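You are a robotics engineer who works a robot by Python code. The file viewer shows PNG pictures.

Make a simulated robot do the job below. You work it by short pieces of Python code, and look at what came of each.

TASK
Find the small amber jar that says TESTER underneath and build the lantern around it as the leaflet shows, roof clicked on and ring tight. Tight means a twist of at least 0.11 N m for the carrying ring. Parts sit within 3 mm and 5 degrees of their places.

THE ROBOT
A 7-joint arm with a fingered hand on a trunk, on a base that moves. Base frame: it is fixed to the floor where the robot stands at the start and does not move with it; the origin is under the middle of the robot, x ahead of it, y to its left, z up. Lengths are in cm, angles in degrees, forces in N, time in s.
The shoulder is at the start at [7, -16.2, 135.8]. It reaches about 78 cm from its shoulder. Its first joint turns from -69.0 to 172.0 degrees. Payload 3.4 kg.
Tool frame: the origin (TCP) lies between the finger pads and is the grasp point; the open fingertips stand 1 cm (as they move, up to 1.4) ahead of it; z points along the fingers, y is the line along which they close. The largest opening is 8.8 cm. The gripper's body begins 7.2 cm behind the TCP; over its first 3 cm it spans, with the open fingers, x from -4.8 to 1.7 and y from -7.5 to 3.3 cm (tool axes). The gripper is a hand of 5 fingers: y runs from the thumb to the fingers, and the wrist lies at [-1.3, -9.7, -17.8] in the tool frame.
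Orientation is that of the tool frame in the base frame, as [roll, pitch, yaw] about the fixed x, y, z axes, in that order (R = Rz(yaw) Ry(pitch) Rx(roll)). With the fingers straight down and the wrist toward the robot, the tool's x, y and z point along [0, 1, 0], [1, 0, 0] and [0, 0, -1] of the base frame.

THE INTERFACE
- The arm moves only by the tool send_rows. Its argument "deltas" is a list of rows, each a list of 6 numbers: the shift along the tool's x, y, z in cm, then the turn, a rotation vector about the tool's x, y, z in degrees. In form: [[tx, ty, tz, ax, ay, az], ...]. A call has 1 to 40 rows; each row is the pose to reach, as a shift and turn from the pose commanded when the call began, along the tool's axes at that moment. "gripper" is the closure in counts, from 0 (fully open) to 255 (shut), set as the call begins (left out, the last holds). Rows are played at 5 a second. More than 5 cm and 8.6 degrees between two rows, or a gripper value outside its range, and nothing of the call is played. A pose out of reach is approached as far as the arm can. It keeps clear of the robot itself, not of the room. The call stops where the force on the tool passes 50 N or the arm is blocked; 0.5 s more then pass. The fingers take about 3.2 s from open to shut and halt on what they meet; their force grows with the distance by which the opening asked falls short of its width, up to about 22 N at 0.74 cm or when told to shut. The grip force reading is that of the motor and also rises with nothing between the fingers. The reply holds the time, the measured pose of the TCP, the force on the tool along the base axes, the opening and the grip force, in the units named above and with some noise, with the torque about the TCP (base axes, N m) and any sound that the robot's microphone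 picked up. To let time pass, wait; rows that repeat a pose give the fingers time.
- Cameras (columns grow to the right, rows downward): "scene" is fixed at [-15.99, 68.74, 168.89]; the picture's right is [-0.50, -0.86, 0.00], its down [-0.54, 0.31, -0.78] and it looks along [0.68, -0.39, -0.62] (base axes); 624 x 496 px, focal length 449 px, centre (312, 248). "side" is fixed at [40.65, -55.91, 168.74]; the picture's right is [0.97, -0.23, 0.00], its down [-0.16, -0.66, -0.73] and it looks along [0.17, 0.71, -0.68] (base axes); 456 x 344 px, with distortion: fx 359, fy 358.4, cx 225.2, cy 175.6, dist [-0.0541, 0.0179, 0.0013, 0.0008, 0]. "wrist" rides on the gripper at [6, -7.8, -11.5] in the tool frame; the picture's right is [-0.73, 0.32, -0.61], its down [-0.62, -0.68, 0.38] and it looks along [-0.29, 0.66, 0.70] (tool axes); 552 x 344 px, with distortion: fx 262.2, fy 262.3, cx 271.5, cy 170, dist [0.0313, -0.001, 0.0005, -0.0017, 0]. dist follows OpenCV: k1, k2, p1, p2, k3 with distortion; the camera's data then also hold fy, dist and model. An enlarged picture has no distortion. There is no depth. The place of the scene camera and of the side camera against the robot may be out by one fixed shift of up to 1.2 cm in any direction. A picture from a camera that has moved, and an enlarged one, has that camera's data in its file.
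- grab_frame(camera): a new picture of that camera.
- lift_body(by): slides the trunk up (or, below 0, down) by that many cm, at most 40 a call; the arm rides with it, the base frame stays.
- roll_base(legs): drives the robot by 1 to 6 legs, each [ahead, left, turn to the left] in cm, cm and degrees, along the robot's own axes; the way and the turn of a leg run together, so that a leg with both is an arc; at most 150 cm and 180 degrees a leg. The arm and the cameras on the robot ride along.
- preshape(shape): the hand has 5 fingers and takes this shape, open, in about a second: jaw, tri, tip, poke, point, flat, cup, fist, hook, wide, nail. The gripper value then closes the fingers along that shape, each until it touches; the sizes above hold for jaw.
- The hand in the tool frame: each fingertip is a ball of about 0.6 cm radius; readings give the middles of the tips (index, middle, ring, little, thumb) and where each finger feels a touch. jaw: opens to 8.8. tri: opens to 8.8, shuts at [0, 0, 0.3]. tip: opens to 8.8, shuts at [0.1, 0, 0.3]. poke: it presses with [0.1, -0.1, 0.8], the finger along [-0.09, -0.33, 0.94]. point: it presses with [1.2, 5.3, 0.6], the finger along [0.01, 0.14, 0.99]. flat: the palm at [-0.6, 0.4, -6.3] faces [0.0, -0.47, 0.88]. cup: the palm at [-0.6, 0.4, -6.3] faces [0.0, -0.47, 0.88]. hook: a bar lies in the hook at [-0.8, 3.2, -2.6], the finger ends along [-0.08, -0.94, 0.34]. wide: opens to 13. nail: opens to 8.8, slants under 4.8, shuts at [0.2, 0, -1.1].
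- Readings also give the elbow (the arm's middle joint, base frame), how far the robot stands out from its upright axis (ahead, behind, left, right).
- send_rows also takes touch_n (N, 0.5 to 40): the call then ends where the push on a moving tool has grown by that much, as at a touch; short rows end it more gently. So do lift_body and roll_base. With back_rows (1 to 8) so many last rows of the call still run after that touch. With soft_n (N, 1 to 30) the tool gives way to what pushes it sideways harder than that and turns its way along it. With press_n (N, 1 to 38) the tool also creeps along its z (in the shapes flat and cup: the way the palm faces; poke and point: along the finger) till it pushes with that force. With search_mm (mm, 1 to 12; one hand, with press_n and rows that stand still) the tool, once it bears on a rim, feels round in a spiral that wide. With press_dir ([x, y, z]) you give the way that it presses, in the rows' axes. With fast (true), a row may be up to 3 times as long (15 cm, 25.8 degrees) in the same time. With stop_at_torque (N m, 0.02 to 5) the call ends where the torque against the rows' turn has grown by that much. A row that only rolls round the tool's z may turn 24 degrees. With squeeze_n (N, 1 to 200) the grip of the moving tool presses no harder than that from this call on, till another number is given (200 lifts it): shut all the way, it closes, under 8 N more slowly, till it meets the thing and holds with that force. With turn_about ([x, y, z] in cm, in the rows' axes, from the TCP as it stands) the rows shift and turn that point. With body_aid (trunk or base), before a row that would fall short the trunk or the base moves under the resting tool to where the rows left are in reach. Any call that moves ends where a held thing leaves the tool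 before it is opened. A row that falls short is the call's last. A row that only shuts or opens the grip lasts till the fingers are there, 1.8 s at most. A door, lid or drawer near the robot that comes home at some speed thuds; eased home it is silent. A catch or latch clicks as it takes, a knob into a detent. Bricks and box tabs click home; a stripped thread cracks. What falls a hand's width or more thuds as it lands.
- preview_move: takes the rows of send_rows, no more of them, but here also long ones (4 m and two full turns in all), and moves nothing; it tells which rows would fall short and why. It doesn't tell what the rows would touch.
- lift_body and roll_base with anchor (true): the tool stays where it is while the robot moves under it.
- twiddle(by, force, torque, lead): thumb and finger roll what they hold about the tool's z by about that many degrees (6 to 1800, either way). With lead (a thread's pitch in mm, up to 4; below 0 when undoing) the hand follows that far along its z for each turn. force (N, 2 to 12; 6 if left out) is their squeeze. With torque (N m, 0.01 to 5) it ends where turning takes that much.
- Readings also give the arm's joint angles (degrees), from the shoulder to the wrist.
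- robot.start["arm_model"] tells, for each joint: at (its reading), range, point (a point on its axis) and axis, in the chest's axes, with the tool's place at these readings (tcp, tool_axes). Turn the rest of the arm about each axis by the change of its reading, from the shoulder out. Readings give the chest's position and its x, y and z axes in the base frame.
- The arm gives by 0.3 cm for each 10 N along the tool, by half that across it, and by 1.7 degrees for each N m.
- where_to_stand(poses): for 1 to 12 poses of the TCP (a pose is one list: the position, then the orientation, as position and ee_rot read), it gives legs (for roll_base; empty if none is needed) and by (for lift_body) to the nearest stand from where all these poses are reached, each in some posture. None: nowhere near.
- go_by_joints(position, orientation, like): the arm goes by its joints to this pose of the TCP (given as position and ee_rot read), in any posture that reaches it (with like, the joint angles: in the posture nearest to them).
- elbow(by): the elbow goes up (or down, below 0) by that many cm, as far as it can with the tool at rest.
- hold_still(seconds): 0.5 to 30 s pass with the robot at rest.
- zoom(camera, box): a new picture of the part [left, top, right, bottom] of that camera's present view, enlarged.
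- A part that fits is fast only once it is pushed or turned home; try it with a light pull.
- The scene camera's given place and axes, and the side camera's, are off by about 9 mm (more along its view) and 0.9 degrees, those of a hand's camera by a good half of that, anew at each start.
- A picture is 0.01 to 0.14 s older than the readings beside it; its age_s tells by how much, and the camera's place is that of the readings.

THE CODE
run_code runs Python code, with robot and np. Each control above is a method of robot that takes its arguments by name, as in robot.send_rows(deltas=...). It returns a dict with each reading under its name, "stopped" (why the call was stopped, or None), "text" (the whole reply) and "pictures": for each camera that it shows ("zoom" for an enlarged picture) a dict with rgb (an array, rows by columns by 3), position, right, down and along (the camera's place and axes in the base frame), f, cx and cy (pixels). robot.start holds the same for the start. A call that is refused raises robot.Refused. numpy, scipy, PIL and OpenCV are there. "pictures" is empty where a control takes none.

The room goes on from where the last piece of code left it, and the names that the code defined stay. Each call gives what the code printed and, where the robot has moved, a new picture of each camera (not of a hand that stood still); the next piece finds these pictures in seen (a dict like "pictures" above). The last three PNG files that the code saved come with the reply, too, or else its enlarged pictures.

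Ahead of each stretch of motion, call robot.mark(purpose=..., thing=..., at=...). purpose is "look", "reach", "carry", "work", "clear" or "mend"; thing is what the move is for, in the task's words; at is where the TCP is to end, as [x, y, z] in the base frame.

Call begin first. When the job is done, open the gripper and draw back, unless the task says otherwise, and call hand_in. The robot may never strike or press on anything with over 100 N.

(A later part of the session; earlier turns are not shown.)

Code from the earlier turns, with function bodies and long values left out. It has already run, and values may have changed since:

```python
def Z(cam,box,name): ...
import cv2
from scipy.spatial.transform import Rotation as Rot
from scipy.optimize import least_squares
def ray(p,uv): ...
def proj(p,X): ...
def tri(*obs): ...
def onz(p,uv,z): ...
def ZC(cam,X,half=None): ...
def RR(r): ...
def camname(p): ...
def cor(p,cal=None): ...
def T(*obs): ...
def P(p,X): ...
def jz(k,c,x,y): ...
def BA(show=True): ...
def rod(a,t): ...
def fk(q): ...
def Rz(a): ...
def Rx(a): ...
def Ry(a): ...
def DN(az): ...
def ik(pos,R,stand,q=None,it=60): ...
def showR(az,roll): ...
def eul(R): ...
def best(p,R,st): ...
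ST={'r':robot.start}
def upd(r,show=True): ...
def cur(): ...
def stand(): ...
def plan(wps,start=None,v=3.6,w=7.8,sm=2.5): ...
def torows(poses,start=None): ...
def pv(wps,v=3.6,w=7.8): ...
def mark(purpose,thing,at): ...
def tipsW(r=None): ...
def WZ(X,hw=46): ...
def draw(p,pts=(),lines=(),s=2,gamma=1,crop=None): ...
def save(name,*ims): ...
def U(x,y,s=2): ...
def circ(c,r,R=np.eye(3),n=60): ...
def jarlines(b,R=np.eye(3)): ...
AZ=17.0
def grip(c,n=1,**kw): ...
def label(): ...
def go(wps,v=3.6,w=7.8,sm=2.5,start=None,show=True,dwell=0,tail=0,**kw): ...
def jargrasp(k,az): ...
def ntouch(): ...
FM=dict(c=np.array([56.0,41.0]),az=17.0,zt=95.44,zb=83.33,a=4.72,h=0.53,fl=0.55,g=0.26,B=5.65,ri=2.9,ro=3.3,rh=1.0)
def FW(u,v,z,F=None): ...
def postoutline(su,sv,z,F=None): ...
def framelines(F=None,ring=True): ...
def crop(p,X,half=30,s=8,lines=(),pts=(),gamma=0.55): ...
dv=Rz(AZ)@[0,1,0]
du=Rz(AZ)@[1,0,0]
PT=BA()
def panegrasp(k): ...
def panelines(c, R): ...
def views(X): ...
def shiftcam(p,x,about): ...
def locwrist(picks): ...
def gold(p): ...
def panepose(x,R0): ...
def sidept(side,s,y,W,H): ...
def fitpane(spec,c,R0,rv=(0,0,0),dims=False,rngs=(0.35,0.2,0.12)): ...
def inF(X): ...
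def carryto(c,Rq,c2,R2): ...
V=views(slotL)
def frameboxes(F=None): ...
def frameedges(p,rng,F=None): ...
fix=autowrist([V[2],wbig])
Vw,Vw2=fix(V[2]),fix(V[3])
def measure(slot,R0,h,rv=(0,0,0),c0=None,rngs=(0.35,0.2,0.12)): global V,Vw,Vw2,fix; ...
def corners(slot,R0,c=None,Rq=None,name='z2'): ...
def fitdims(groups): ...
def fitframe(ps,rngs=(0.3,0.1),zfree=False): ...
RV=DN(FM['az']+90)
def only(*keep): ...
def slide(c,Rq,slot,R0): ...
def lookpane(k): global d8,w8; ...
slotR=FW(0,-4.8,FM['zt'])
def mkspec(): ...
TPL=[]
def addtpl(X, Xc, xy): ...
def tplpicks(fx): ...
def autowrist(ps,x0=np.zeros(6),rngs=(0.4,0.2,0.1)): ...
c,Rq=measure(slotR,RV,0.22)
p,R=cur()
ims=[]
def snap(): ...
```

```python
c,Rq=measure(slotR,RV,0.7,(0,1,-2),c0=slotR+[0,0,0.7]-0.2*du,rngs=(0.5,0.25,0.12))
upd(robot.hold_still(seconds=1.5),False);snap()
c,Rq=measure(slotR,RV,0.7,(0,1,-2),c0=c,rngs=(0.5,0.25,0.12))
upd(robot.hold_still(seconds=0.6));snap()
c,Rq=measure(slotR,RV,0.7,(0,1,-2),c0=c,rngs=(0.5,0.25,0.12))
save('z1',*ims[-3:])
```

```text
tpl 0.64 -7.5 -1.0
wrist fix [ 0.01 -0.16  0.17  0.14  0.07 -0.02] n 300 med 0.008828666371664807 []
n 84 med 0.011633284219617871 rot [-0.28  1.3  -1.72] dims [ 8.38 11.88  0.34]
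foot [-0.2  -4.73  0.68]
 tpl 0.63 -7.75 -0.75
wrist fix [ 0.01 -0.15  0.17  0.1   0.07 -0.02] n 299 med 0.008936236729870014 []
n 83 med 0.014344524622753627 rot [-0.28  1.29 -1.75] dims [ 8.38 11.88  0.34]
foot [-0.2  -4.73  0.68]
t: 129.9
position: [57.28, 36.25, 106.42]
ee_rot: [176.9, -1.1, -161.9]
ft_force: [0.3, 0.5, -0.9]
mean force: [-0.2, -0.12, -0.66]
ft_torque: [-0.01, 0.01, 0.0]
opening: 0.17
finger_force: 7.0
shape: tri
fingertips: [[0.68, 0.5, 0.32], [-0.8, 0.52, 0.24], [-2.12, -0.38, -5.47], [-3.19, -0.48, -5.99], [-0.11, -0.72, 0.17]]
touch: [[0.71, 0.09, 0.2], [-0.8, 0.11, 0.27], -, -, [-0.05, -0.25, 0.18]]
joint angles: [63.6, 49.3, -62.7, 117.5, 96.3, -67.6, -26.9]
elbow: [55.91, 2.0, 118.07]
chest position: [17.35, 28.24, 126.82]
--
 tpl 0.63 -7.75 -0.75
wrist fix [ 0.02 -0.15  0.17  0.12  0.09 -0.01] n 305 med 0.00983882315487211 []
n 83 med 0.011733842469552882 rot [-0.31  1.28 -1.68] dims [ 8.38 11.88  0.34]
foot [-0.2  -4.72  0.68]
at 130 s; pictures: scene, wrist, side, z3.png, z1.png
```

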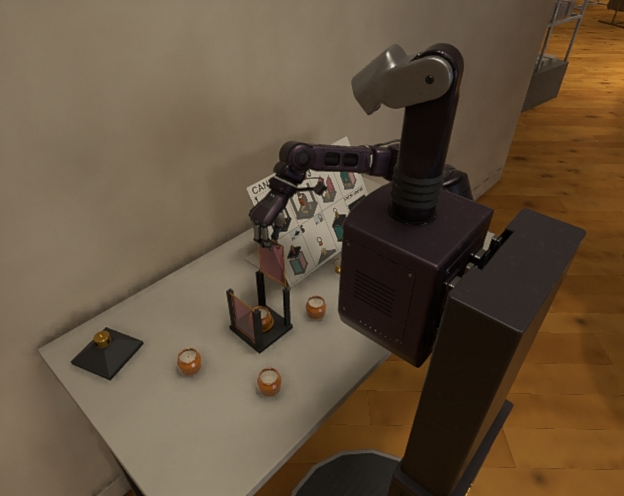

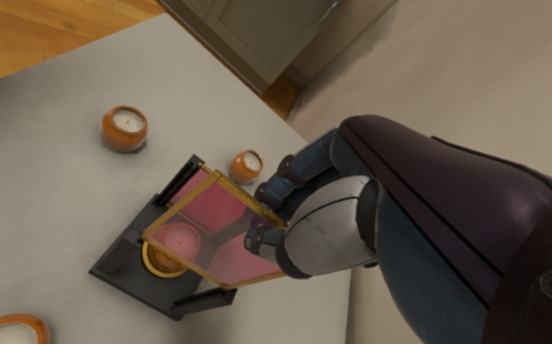

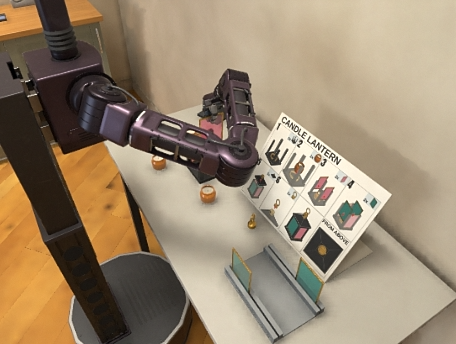

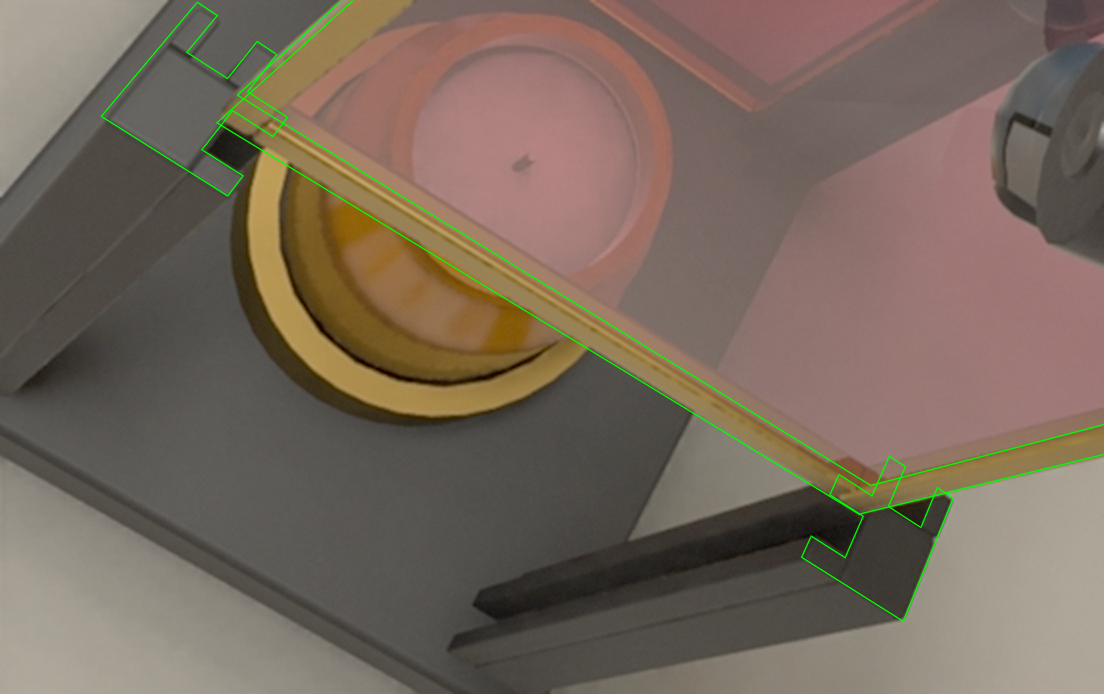

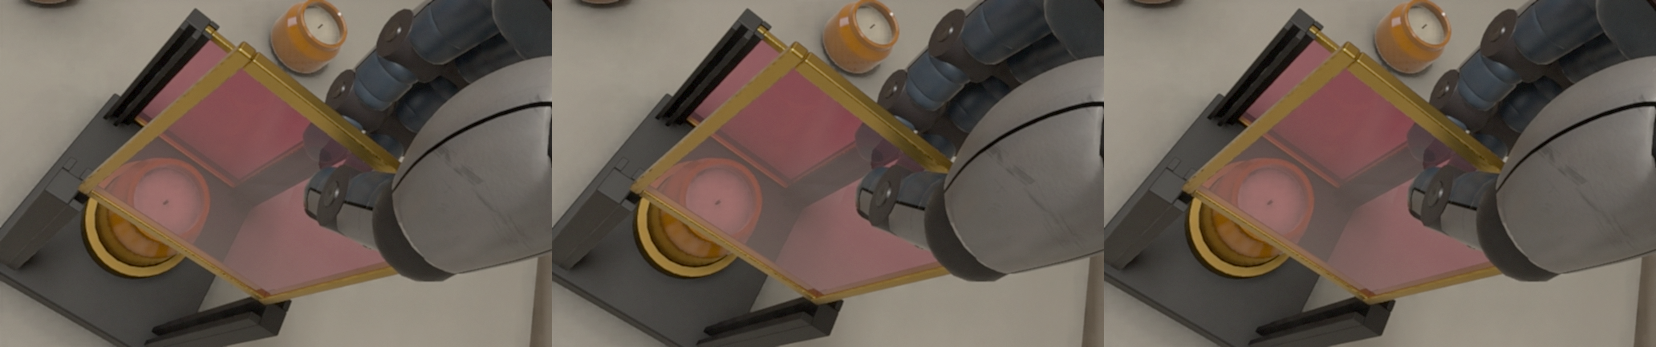

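```python
mark('carry','second pink pane',slotR+[0,0,-1.5])
go([carryto(c,Rq,slotR+[0,0,0.2],RV)],v=0.2,w=0.9,sm=1.5)
c,Rq=measure(slotR,RV,0.2);corners(slotR,RV,c,Rq);only('z2')
```

```text
t: 131.0
position: [57.21, 36.26, 105.94]
ee_rot: [177.2, -0.3, -163.3]
ft_force: [0.9, 0.2, -1.6]
ft_torque: [0.01, 0.0, 0.0]
opening: 0.17
finger_force: 7.0
shape: tri
fingertips: [[0.68, 0.5, 0.32], [-0.8, 0.52, 0.24], [-2.12, -0.38, -5.47], [-3.19, -0.48, -5.99], [-0.11, -0.72, 0.17]]
touch: [[0.79, 0.13, 0.16], [-0.76, 0.1, 0.3], -, -, [-0.09, -0.22, 0.16]]
joint angles: [62.9, 49.8, -63.1, 118.8, 93.8, -66.5, -25.2]
elbow: [55.62, 1.64, 117.85]
joints allow a turn about the tool's z of: [190.0, -150.0]
chest position: [17.34, 28.25, 126.82]
--
 tpl 0.87 2.0 10.0
wrist fix [-0.06  0.07  0.04 -0.05  0.05 -0.22] n 272 med 0.010176982161364475 [array([ 0.15, -0.76])]
n 88 med 0.01495309688390083 rot [-0.31  0.52 -0.42] dims [ 8.38 11.88  0.34]
foot [-0.08 -4.7   0.18]
at 131 s; pictures: scene, wrist, side, z2.png
```

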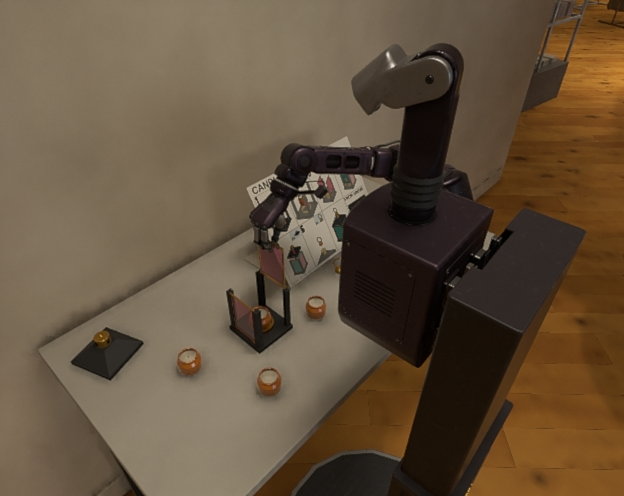

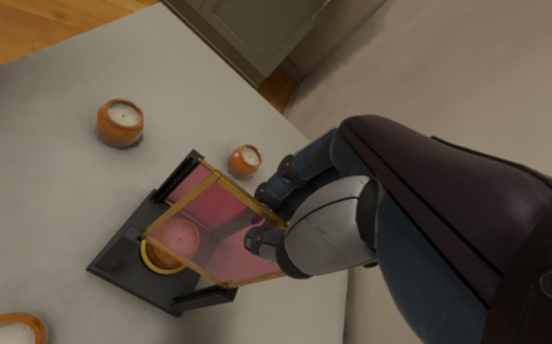

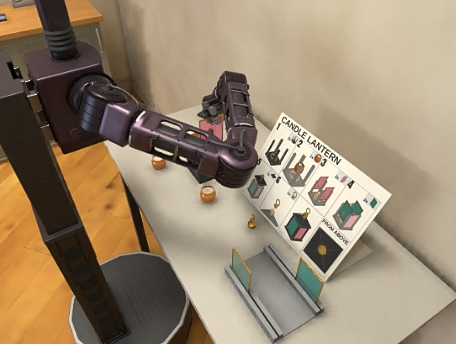

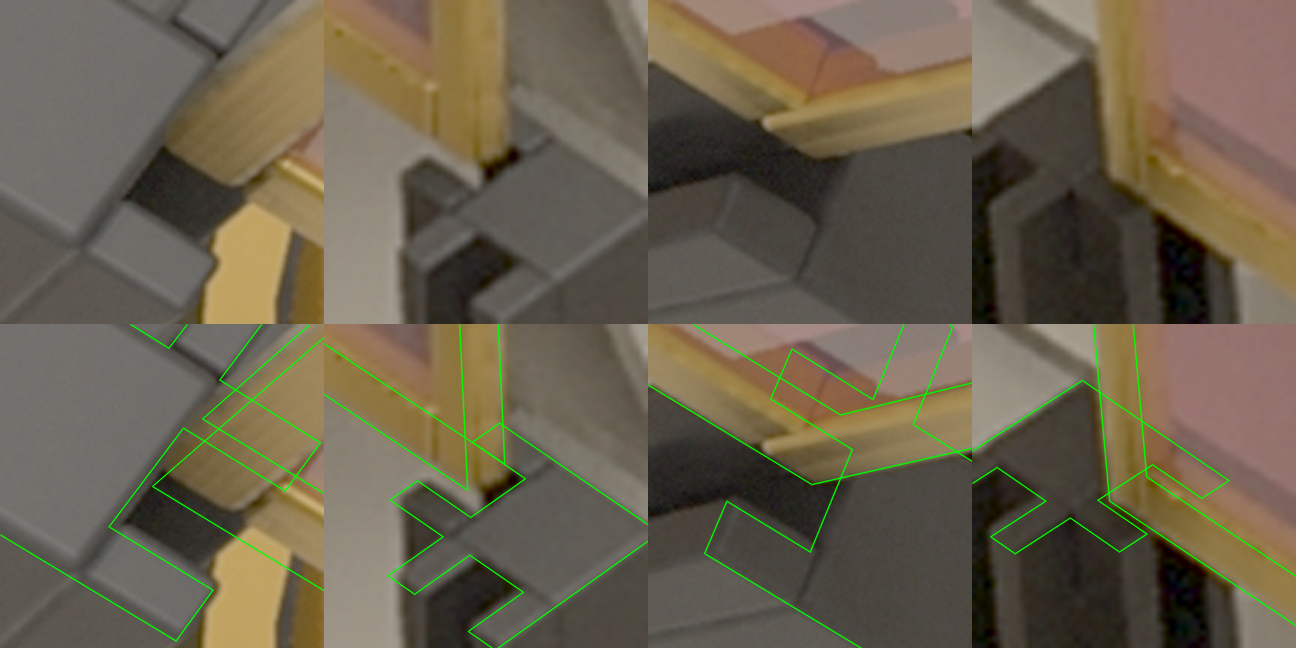

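```python
def mkspec(): return [(V[0],{'+':(.1,.95),'-':(.08,.6),'b':(.2,.9),'t':(.75,.95)}),(V[1],{'t':(.03,.22),'-':(.8,.97),'+':(.8,.98)}),(Vw,{'b':(.05,.35),'+':(.02,.3),'-':(.05,.4)}),(Vw2,{'+':(.3,.97),'-':(.2,.5)})]+[(Vw,{'b':(.968,.992),'+':(.008,.03)})]*3
c,Rq,x=fitpane(mkspec(),c,RV,(-.3,.5,0),rngs=(0.25,0.15));print(inF(c),inF(c+4.19*Rq[:,0]),inF(c-4.19*Rq[:,0]))
corners(slotR,RV,c,Rq);save('z1',draw(Vw2,lines=panelines(c,Rq),gamma=.7));save('z3',draw(V[1],lines=panelines(c,Rq),gamma=.7))
```

```text
n 89 med 0.009718305210410028 rot [-0.53  0.85 -0.33] dims [ 8.38 11.88  0.34]
[-0.1  -4.68  0.21] [-4.29 -4.71  0.28] [ 4.09 -4.66  0.15]
at 131 s; pictures: z2.png, z1.png, z3.png
```

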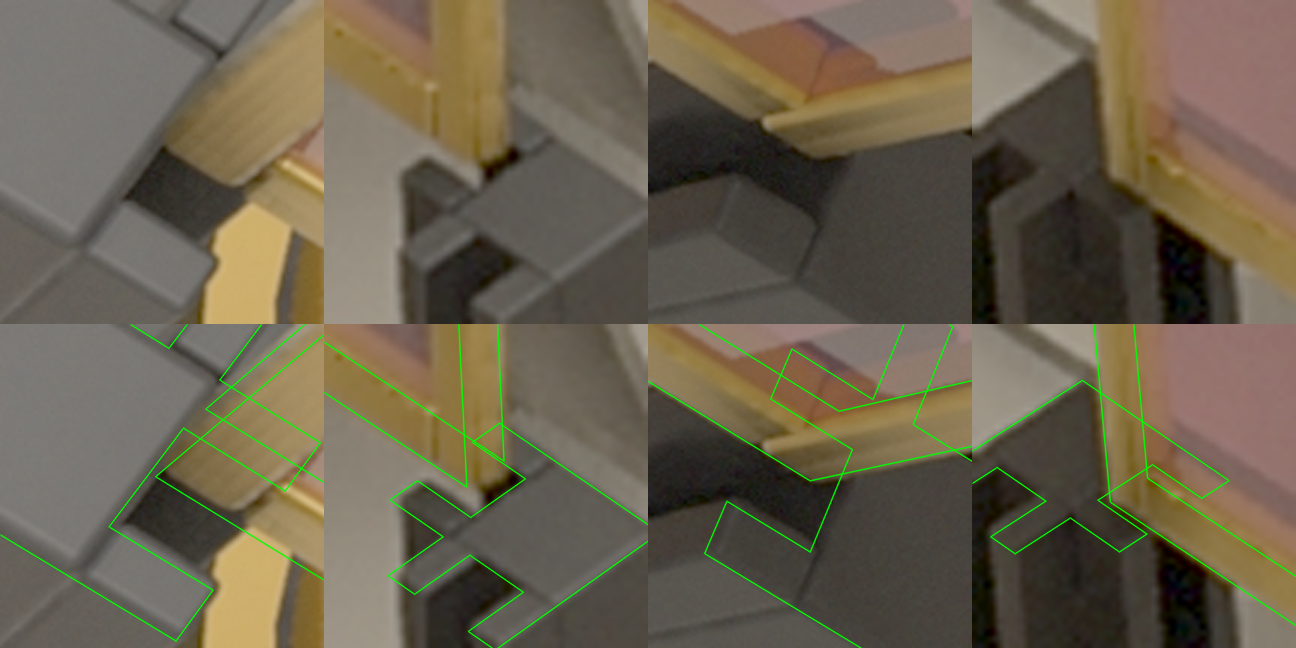

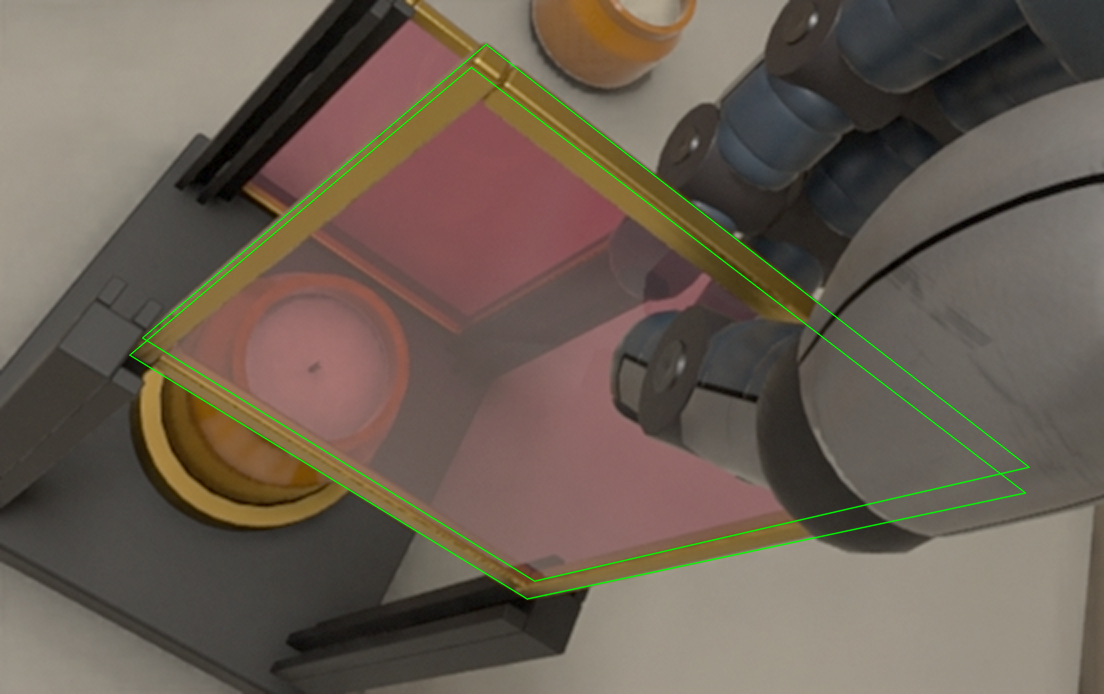

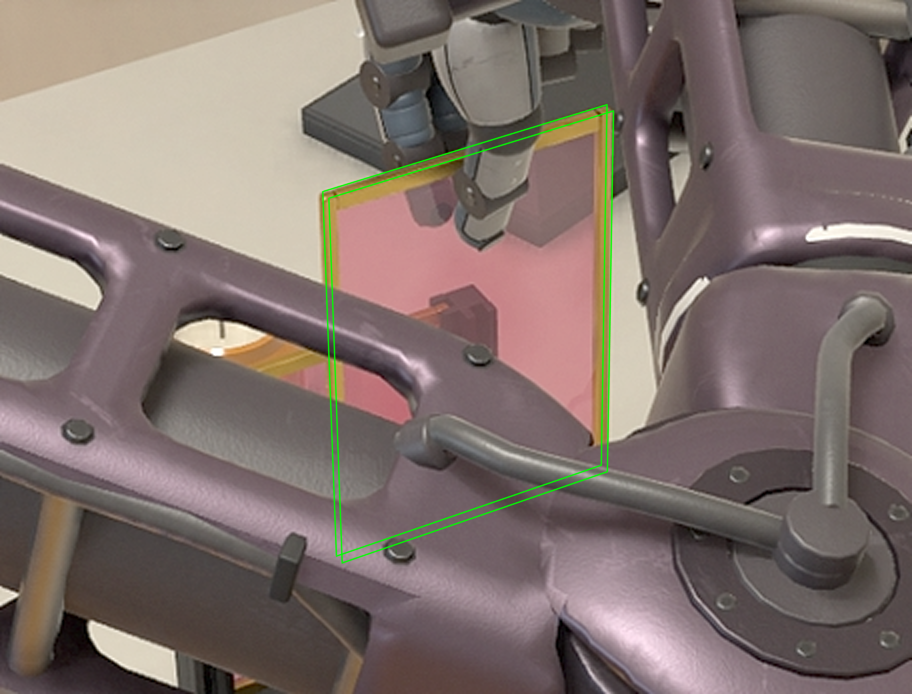

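```python
go([carryto(c,Rq,slotR+[0,0,0.17]-0.02*du,RV@Rot.from_rotvec([-0.4,0.5,-0.15],degrees=True).as_matrix())],v=0.1,w=0.9,sm=1)
c,Rq=measure(slotR,RV,0.17,rngs=(0.25,0.15));print(inF(c+4.19*Rq[:,0]),inF(c-4.19*Rq[:,0]));corners(slotR,RV,c,Rq);only('z2')
```

```text
t: 131.9
position: [57.26, 36.09, 106.09]
ee_rot: [177.1, 0.4, -163.8]
ft_force: [-0.6, -0.1, 0.0]
ft_torque: [0.0, 0.03, -0.01]
opening: 0.17
finger_force: 6.8
shape: tri
fingertips: [[0.68, 0.5, 0.32], [-0.8, 0.52, 0.24], [-2.12, -0.38, -5.47], [-3.19, -0.48, -5.99], [-0.11, -0.72, 0.17]]
touch: [[0.71, 0.08, 0.15], [-0.83, 0.17, 0.35], -, -, [-0.14, -0.19, 0.17]]
joint angles: [62.7, 50.4, -63.0, 119.7, 93.1, -66.0, -24.6]
elbow: [55.31, 1.48, 117.87]
joints allow a turn about the tool's z of: [190.0, -150.0]
chest position: [17.33, 28.23, 126.83]
--
 tpl 0.55 -7.0 0.0
wrist fix [ 0.31  0.16 -0.21  0.42  0.12  0.77] n 239 med 0.013674044902505362 []
n 82 med 0.013705975838376322 rot [ 0.05 -0.78 -0.06] dims [ 8.38 11.88  0.34]
foot [ 0.07 -4.96  0.15]
[-4.12 -4.97  0.09] [ 4.26 -4.96  0.2 ]
at 132 s; pictures: scene, wrist, side, z2.png
```

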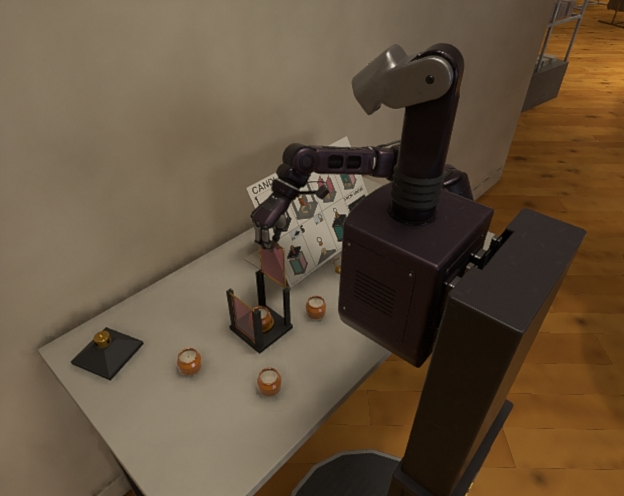

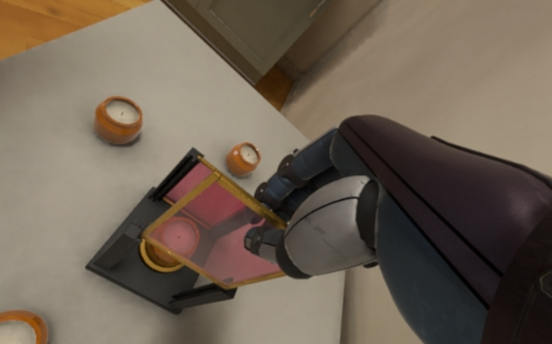

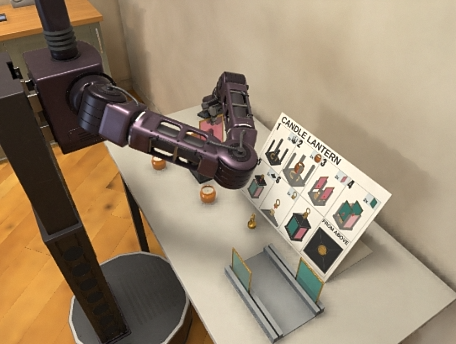

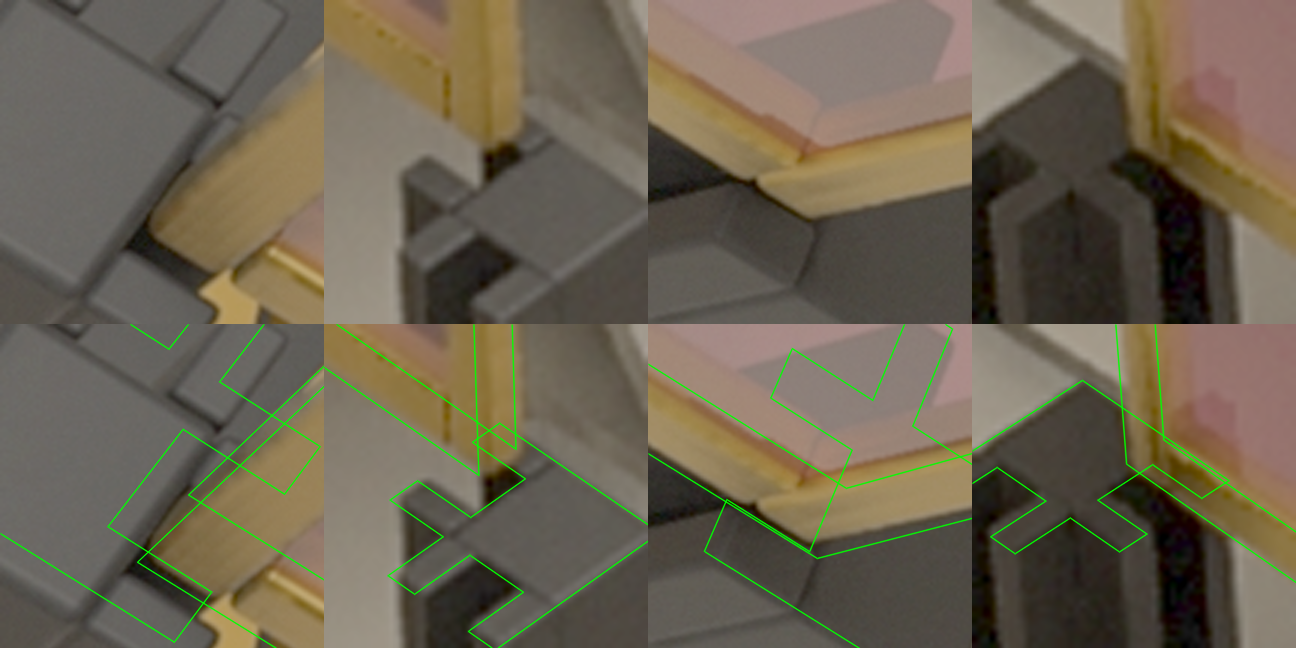

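```python
def tplpicks(fx):
    out=[]
    for X,g in TPL:
        w=WZ(X,46);u,v=P(fx(w),X);I=cv2.getRectSubPix(w['rgb'].astype(np.float32).mean(2),(75,75),(float(u),float(v)))
        up=lambda a:cv2.resize(cv2.GaussianBlur(np.minimum(a,np.median(g)*1.25),(0,0),0.6),None,fx=4,fy=4,interpolation=cv2.INTER_CUBIC)
        m=cv2.matchTemplate(up(I),up(g),cv2.TM_CCOEFF_NORMED);j,i=np.unravel_index(m.argmax(),m.shape)
        print(' tpl',round(float(m.max()),2),i/4-25,j/4-25)
        if m.max()>0.7: out.append((w,np.array([u+i/4-25,v+j/4-25]),X))
    return out
def autowrist(ps,x0=np.zeros(6),rngs=(0.3,0.15,0.08)):
    ab=cur()[0];x=np.array(x0,float);pk=tplpicks(lambda p:p)
    for it,rng in enumerate((None,)+tuple(rngs)):
        Ms=[frameedges(shiftcam(p,x,ab),rng) if rng else None for p in ps]
        def f(z):
            return np.concatenate([((P(shiftcam(p,z,ab),M[0])-M[2])*M[1]).sum(1)/M[3]/np.where(M[0][:,2]<FM['zb'],0.1,0.02) for p,M in zip(ps,Ms) if M]+[z[:3]/0.15,z[3:]/0.2]*6+[np.tile((P(shiftcam(w,z,ab),X)-uv)/1.5,12) for w,uv,X in pk])
        s=least_squares(f,x,loss='cauchy',f_scale=max(1,(rng or 5)/0.08));x=s.x
    print('wrist fix',x,'n',len(s.fun),'med',np.median(np.abs(s.fun))*0.02,[P(shiftcam(w,x,ab),X)-uv for w,uv,X in pk]);return lambda p:shiftcam(p,x,ab)
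c,Rq=measure(slotR,RV,0.17,rngs=(0.25,0.15));print(inF(c+4.19*Rq[:,0]),inF(c-4.19*Rq[:,0]));corners(slotR,RV,c,Rq);only('z2')
```

```text
tpl 0.93 -22.5 4.0
wrist fix [ 0.14  0.19  0.08  0.08  0.   -0.15] n 271 med 0.01175041361564766 [array([-0.04, -0.41])]
n 89 med 0.0157620286943158 rot [-0.47  0.18  0.19] dims [ 8.38 11.88  0.34]
foot [-0.07 -4.88  0.24]
[-4.26 -4.87  0.26] [ 4.12 -4.9   0.23]
at 132 s; pictures: z2.png
```

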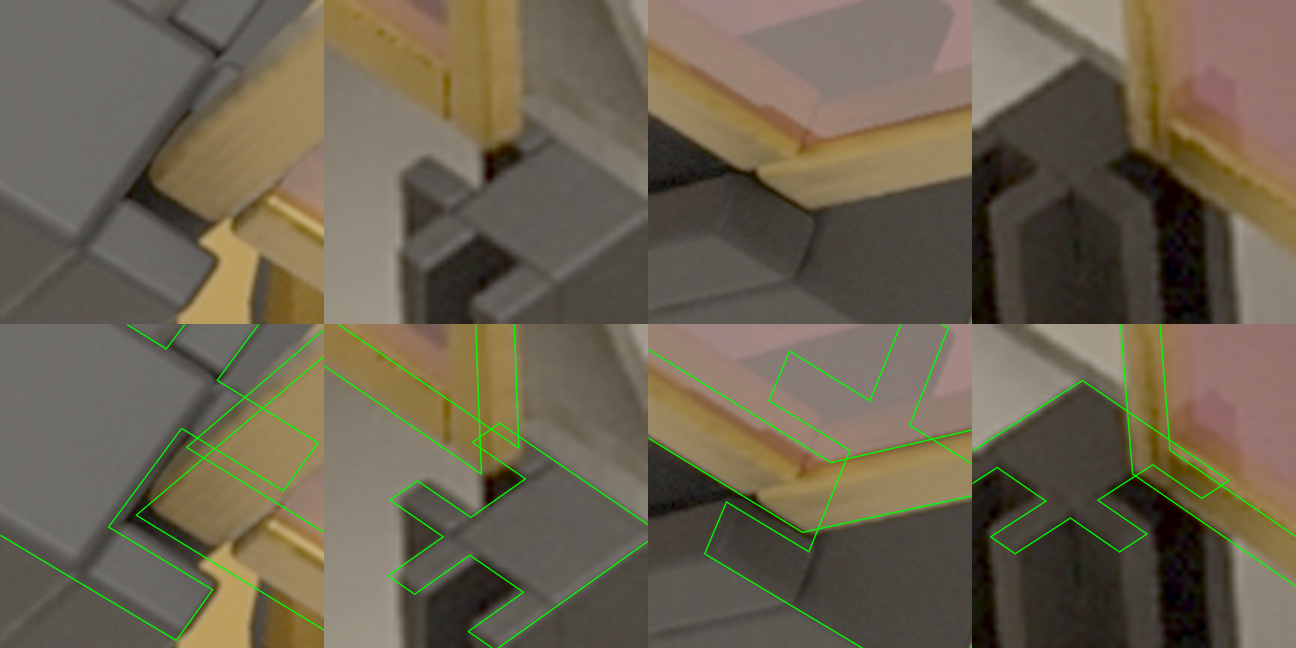

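```python
def err(slot,R0):
    a=R0.T@(c+4.19*Rq[:,0]-slot);b=R0.T@(c-4.19*Rq[:,0]-slot)
    e=np.array([(a[0]+b[0])/2,a[1],b[1],-max(a[2],b[2])]);print('along, across near, across far, height',e);return e
def feed(slot,R0,sh):
    global c,Rq
    p,R=cur();h=c[2]-slot[2]
    go([(p+sh+[0,0,-0.04],R,0.08),(p+sh+[0,0,-h-0.2],R,0.1),(p+sh+[0,0,-h-1.1],R,0.3)],sm=0.8,touch_n=1.8)
    c,Rq=measure(slot,R0,0.05 if ST['r']['stopped'] else -1.1);err(slot,R0)
p,R=cur();go([(p+0.04*du+0.05*dv+[0,0,-0.12],R)],v=0.1,sm=1,show=False)
c,Rq=measure(slotR,RV,0.12,rngs=(0.25,0.15));e=err(slotR,RV)
if abs(e[0])<0.09 and np.abs(e[1:3]).max()<0.06:
    mark('work','second pink pane into its grooves',slotR+[0,0,-1.5])
    feed(slotR,RV,-0.7*(RV@[e[0],e[1:3].mean(),0]))
corners(slotR,RV,c,Rq);only('z2')
```

```text
tpl 0.99 -5.25 -9.75
wrist fix [ 0.15 -0.06  0.01  0.03  0.01 -0.27] n 292 med 0.011213841668397064 [array([-0.13, -0.41])]
n 89 med 0.013026639465190497 rot [-0.11  0.19 -0.02] dims [ 8.38 11.88  0.34]
foot [ 0.04 -4.84  0.02]
along, across near, across far, height [-0.04 -0.04 -0.04  0.01]
t: 134.5
position: [57.27, 36.38, 104.68]
ee_rot: [177.1, 0.5, -163.6]
ft_force: [-0.6, -0.9, -0.3]
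ft_torque: [-0.01, -0.01, 0.03]
opening: 0.01
finger_force: 7.3
shape: tri
fingertips: [[0.64, 0.55, 0.32], [-0.72, 0.49, 0.33], [-2.12, -0.38, -5.47], [-3.19, -0.48, -5.99], [-0.03, -0.68, 0.16]]
touch: [[0.71, 0.03, 0.32], [-0.69, 0.07, 0.25], -, -, [0.06, -0.19, 0.27]]
joint angles: [61.2, 50.0, -63.7, 119.2, 91.5, -64.9, -25.3]
elbow: [55.25, 1.41, 117.5]
joints allow a turn about the tool's z of: [190.0, -150.0]
chest position: [17.35, 28.25, 126.82]
--
 tpl 0.97 -7.5 -4.25
wrist fix [ 0.1  -0.02  0.11 -0.   -0.04 -0.21] n 268 med 0.010759638510584747 [array([-0.07, -0.47])]
n 76 med 0.018143079623466583 rot [ 0.49 -0.08  0.24] dims [ 8.38 11.88  0.34]
foot [-0.01 -4.83 -1.09]
along, across near, across far, height [ 0.01 -0.02 -0.05 -1.1 ]
at 135 s; pictures: scene, wrist, side, z2.png
```

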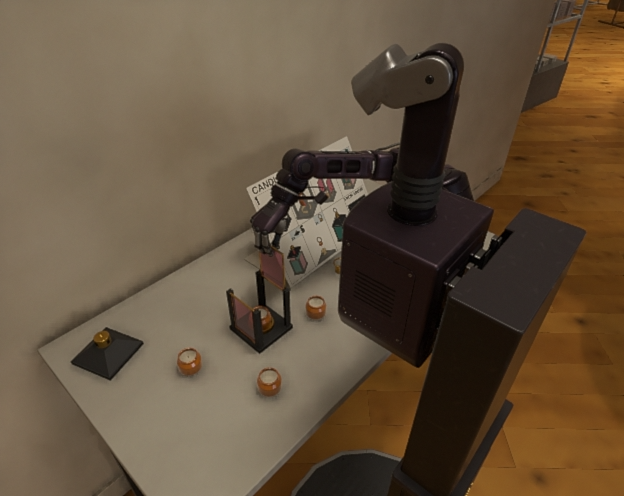

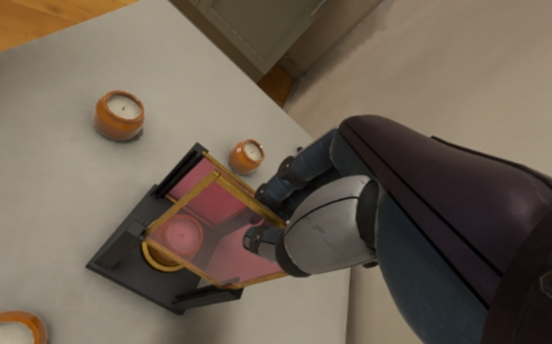

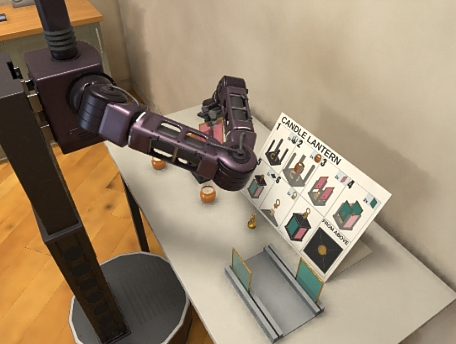

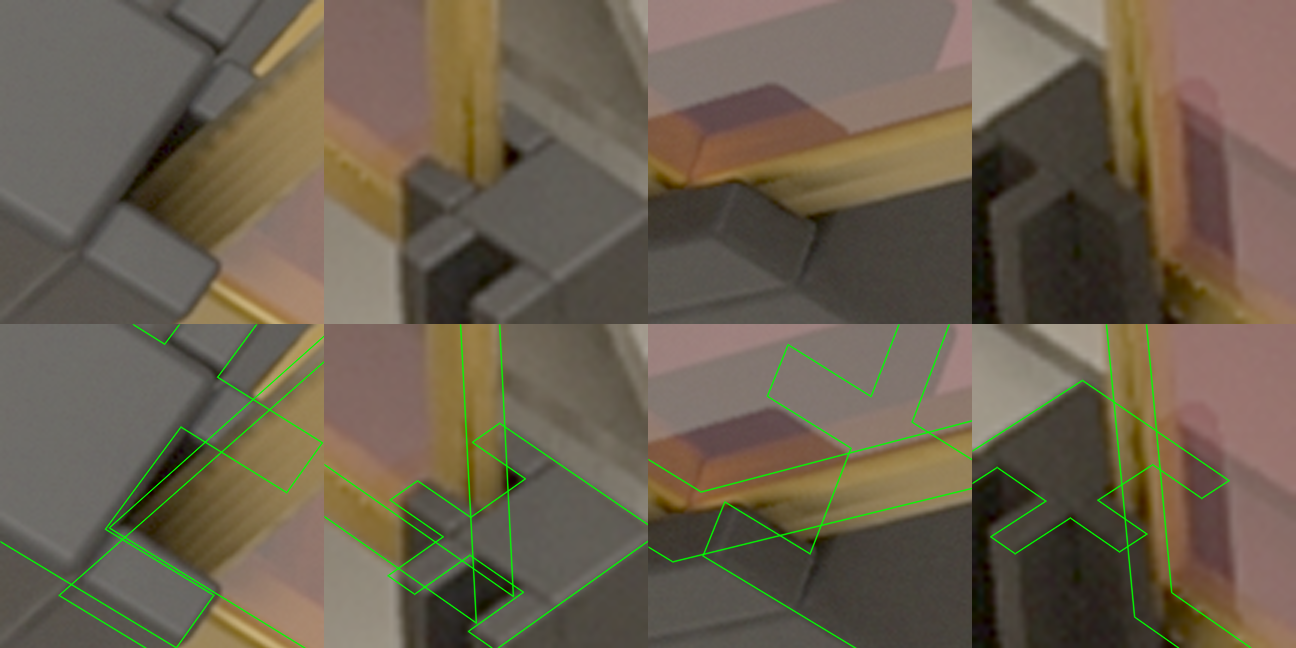

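```python
slide(c,Rq,slotR,RV)
s6=ZC('scene',[*FM['c'],90]);fitframe([s6]);save('z1',draw(s6,lines=panelines(slotR+[0,0,-12.0],RV)+framelines(ring=False),gamma=.6))
RU=DN(FM['az']);RUt=RU@Rx(-3.3)
T2={'grFhi':(FW(4.8,0,109),RUt),'grFlo':(FW(4.8,0,94),RUt),'grNhi':(FW(-4.8,0,109),RUt),'grNlo':(FW(-4.8,0,94),RUt),'rackF':panegrasp('grfar'),'rackFhi':(panegrasp('grfar')[0]+[0,0,8],RU),'rackN':panegrasp('grnear')}
for back,left,h in [(0,0,20),(8,0,20),(12,0,20),(16,0,20),(12,-4,20),(16,-4,20),(12,0,10),(12,3,5),(14,-2,14)]:
    s_=stand();xy=np.array(s_[:2])+(Rz(20)@[-back,left,0])[:2];st=(*xy,h,s_[3])
    print(back,left,h,[round(best(*v,st)[0]) for v in T2.values()],best(*T2['grFlo'],st)[1].round())
```

```text
t: 140.4
position: [57.33, 36.28, 93.9]
ee_rot: [177.0, 0.3, -163.2]
ft_force: [-0.5, 1.1, 1.7]
ft_torque: [0.02, 0.0, 0.01]
opening: 0.11
finger_force: 7.2
shape: tri
fingertips: [[0.64, 0.55, 0.32], [-0.72, 0.49, 0.33], [-2.12, -0.38, -5.47], [-3.19, -0.48, -5.99], [-0.07, -0.63, 0.2]]
touch: [[0.59, 0.15, 0.25], [-0.7, 0.12, 0.34], -, -, [-0.03, -0.2, 0.17]]
joint angles: [48.7, 48.0, -68.4, 110.8, 83.9, -55.3, -36.8]
elbow: [53.19, 1.57, 112.87]
joints allow a turn about the tool's z of: [70.0, -170.0]
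chest position: [17.31, 28.26, 126.82]
stopped in row 27: the force on the tool changed by as much as was asked; the commanded pose now lies on the row's line, as far along as the tool got
--
expected z 93.76984499459411
frame moved [ 0.02 -0.01 -0.02  0.  ] n 126 med 0.00966526170609087
0 0 20 [9, -1, -9, -83, 20, 44, 30] [  82.   24. -116.  118.   29.  -81.  113.]
8 0 20 [12, 8, 8, -5, 40, 37, 36] [  75.   24. -102.  100.   31.  -73.   94.]
12 0 20 [13, 12, 10, 2, 25, 31, 41] [ 72.  22. -95.  89.  32. -69.  85.]
16 0 20 [15, 16, 11, 6, -6, 18, 47] [ 70.  18. -89.  77.  33. -65.  75.]
12 -4 20 [13, 11, 10, 3, 45, 37, 33] [ 74.  15. -98.  84.  34. -70.  87.]
16 -4 20 [14, 15, 12, 6, 30, 32, 39] [ 70.  12. -90.  72.  33. -66.  76.]
12 0 10 [15, 14, 13, 5, 14, 28, 43] [ 71.   9. -94.  79.  32. -67.  78.]
12 3 5 [17, 16, 14, 7, -35, -7, 51] [ 69.   7. -91.  77.  32. -65.  72.]
14 -2 14 [15, 15, 12, 6, 23, 30, 41] [ 70.   9. -92.  74.  33. -66.  76.]
at 140 s; pictures: scene, wrist, side, z1.png
```

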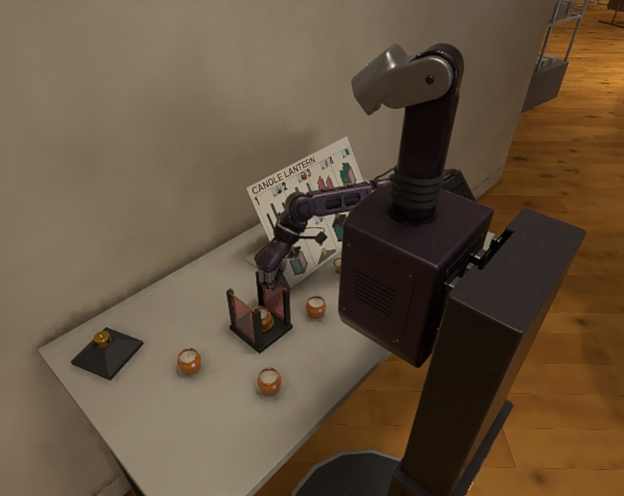

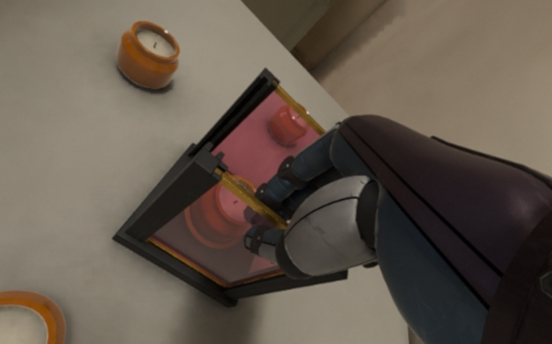

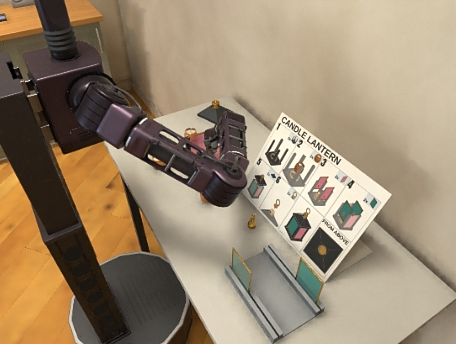

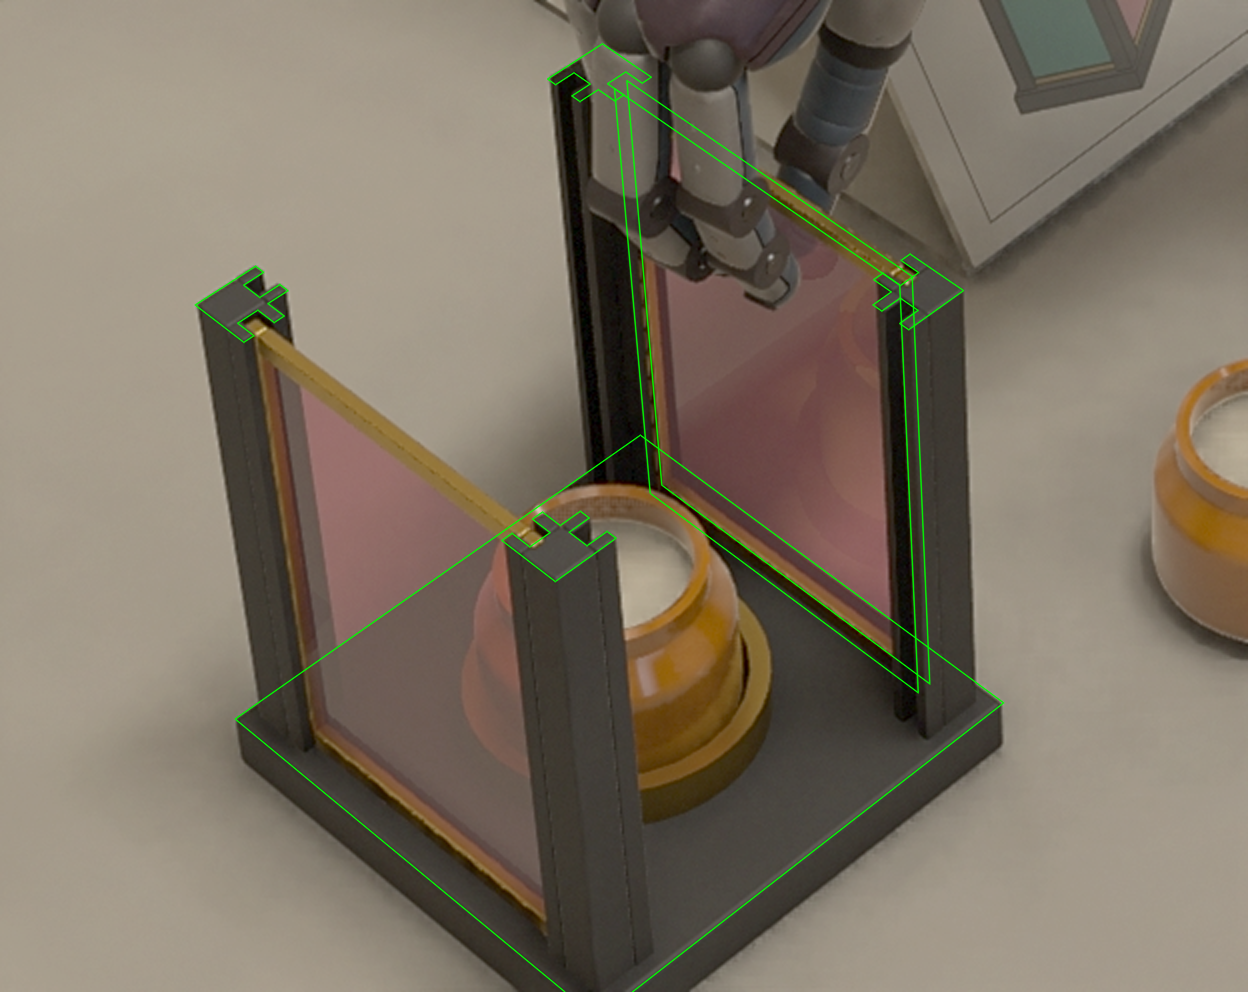

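```python
for z in(126.8,122,119):
  for back,left,h in [(14,-2,14),(15,-2,16),(13,0,20),(16,-2,20)]:
    s_=stand();xy=np.array(s_[:2])+(Rz(20)@[-back,left,0])[:2];st=(*xy,h,z)
    print(z,back,left,h,[round(best(*v,st)[0]) for v in T2.values()],best(*T2['grNlo'],st)[1].round(),best(*T2['grNlo'],st)[2].round())
d=PT['roof+-']-PT['roof--'];e=PT['roof-+']-PT['roof--'];print(np.linalg.norm(d),np.linalg.norm(e),np.degrees(np.arctan2(d[1],d[0])),np.degrees(np.arctan2(e[1],e[0])))
for z in(126.8,122):
  for u,v,h in [(20,30,35),(22,32,40),(20,34,45),(23,28,45),(23,34,35)]:
    st=(*(Rz(AZ)@[u,v,0])[:2],h,z)
    print(z,u,v,h,np.array(st),[round(best(p_,DN(a),st)[0]) for p_,a in[([66.8,76,87.5],57),([66.8,76,102],57),([56,41,103],36),([56,41,100],36),([56,41,100],126),([64.5,12,85],10),([56,41,105],30),([56,41,105],120)]])
```

```text
126.8 14 -2 14 [15, 15, 12, 6, 23, 30, 41] [  80.   13. -109.  101.   33.  -75.  102.] [ 46.  11. 120.]
126.8 15 -2 16 [15, 15, 12, 6, 18, 29, 42] [  79.   15. -108.  100.   33.  -75.  101.] [ 45.  11. 120.]
126.8 13 0 20 [14, 13, 10, 3, 19, 30, 43] [  80.   24. -110.  110.   31.  -78.  106.] [ 48.  12. 121.]
126.8 16 -2 20 [15, 15, 11, 6, 15, 30, 43] [  79.   20. -107.  101.   33.  -75.  101.] [ 45.  11. 120.]
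122 14 -2 14 [15, 14, 14, 8, 32, 25, 37] [  92.   12. -115.  105.   43.  -73.  107.] [ 46.  12. 122.]
122 15 -2 16 [15, 14, 13, 8, 29, 25, 38] [  91.   14. -114.  105.   43.  -73.  106.] [ 46.  12. 122.]
122 13 0 20 [14, 13, 11, 6, 30, 25, 38] [  93.   23. -117.  115.   40.  -75.  111.] [ 48.  12. 122.]
122 16 -2 20 [14, 14, 12, 8, 27, 25, 38] [  91.   19. -113.  105.   42.  -73.  105.] [ 46.  12. 121.]
119 14 -2 14 [15, 14, 14, 9, 30, 22, 34] [  98.   11. -116.  107.   48.  -72.  108.] [ 46.  12. 122.]
119 15 -2 16 [15, 14, 14, 9, 30, 21, 36] [  98.   14. -115.  107.   48.  -72.  106.] [ 46.  12. 122.]
119 13 0 20 [14, 13, 12, 7, 30, 21, 36] [ 100.   22. -118.  117.   45.  -74.  112.] [ 48.  13. 123.]
119 16 -2 20 [14, 14, 13, 9, 30, 21, 36] [  97.   19. -115.  107.   47.  -72.  106.] [ 46.  12. 122.]
11.468490586406853 11.417914633360557 37.0205605382533 127.63549146107184
126.8 20 30 35 [ 10.35  34.54  35.   126.8 ] [-39, 20, 6, 8, 18, 46, 4, 17]
126.8 22 32 40 [ 11.68  37.03  40.   126.8 ] [23, 27, -9, 1, 22, 23, -25, 19]
126.8 20 34 45 [  9.19  38.36  45.   126.8 ] [28, 27, 2, 4, 22, 7, -1, 19]
126.8 23 28 45 [ 13.81  33.5   45.   126.8 ] [25, 26, -45, -26, 26, 19, -54, 22]
126.8 23 34 35 [ 12.05  39.24  35.   126.8 ] [27, 26, -6, 1, 19, 31, -23, 17]
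122 20 30 35 [ 10.35  34.54  35.   122.  ] [-15, 24, 4, 5, 14, 39, 3, 13]
122 22 32 40 [ 11.68  37.03  40.   122.  ] [35, 24, -23, -16, 16, 37, -30, 12]
122 20 34 45 [  9.19  38.36  45.   122.  ] [36, 24, 0, 1, 15, 24, -7, 11]
122 23 28 45 [ 13.81  33.5   45.   122.  ] [34, 23, -59, -53, 21, 31, -53, 17]
122 23 34 35 [ 12.05  39.24  35.   122.  ] [35, 24, -19, -13, 14, 41, -28, 11]
at 140 s; pictures: none, as the robot has not moved
```

```python
def rollto(x,y,h,**kw):
    s_=stand();d=(Rz(-s_[2])@[x-s_[0],y-s_[1],0])[:2];th=np.radians(h-s_[2])
    if abs(th)>1e-3: d=np.linalg.solve(np.array([[np.sin(th),-(1-np.cos(th))],[1-np.cos(th),np.sin(th)]])/th,d)
    return upd(robot.roll_base(legs=[[float(d[0]),float(d[1]),float(h-s_[2])]],**kw))
p,R=cur();gp,Rp=panegrasp('grnear');gp=gp-0.1*dv
mark('clear','second pink pane',p+[0,0,7])
upd(robot.send_rows(deltas=[[0]*6],gripper=185),False)
go([(p+[0,0,3],R,2),(p+[0,0,7]-1*dv,R),(p+[0,0,7.5]-12*dv+2*du,DN(AZ+60))],show=False)
mark('reach','first green pane',gp)
s_=stand();rollto(*(np.array(s_[:2])+(Rz(20)@[-14,-2,0])[:2]),14)
wps=[(gp+[0,0,8]+2*dv,Rp),(gp+[0,0,4.5],Rp),(gp,Rp,1.0)];pv(wps)
go(wps);lookpane('grnear');print(gp)
s5=ZC('scene',[*FM['c'],90]);d5=ZC('side',[*FM['c'],90]);F1=fitframe([s5,d5])
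```

```text
t: 146.0
position: [49.76, 14.53, 101.24]
ee_rot: [179.6, -0.2, 161.5]
ft_force: [-0.7, -0.6, 0.0]
ft_torque: [-0.03, 0.0, -0.03]
opening: 2.48
finger_force: 0.1
shape: tri
fingertips: [[0.67, 1.79, 0.25], [-0.75, 1.75, 0.3], [-2.02, -0.6, -4.75], [-3.12, -0.71, -5.19], [0.09, -1.81, 0.18]]
joint angles: [49.9, 70.0, -59.3, 121.5, 82.2, -53.6, -11.5]
elbow: [33.35, -17.02, 119.77]
chest position: [4.95, 21.48, 126.94]
--
16 rows: every row is in reach
fingertips at the last pose, as now bent (base frame): [[57.3, -6.4, 92.9], [57.7, -7.8, 92.9], [55.8, -9.8, 97.9], [56.0, -10.8, 98.5], [54.1, -8.1, 93.0]]
t: 149.6
position: [55.67, -7.57, 93.18]
ee_rot: [-180.0, -0.1, 107.1]
ft_force: [0.0, 0.9, 0.1]
ft_torque: [0.03, 0.03, 0.0]
opening: 2.48
finger_force: 0.0
shape: tri
fingertips: [[0.67, 1.79, 0.25], [-0.75, 1.75, 0.3], [-2.02, -0.6, -4.75], [-3.12, -0.71, -5.19], [0.09, -1.81, 0.18]]
joint angles: [33.6, 88.0, -65.1, 104.2, 57.6, -25.8, 32.7]
elbow: [26.35, -21.36, 124.57]
joints allow a turn about the tool's z of: [60.0, 0.0]
chest position: [5.09, 21.59, 126.84]
--
[55.74 -7.6  93.2 ]
frame moved [ 0.   -0.    0.02  0.  ] n 378 med 0.010800785819488632
at 150 s; pictures: scene, wrist, side, z2.png, z3.png
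```

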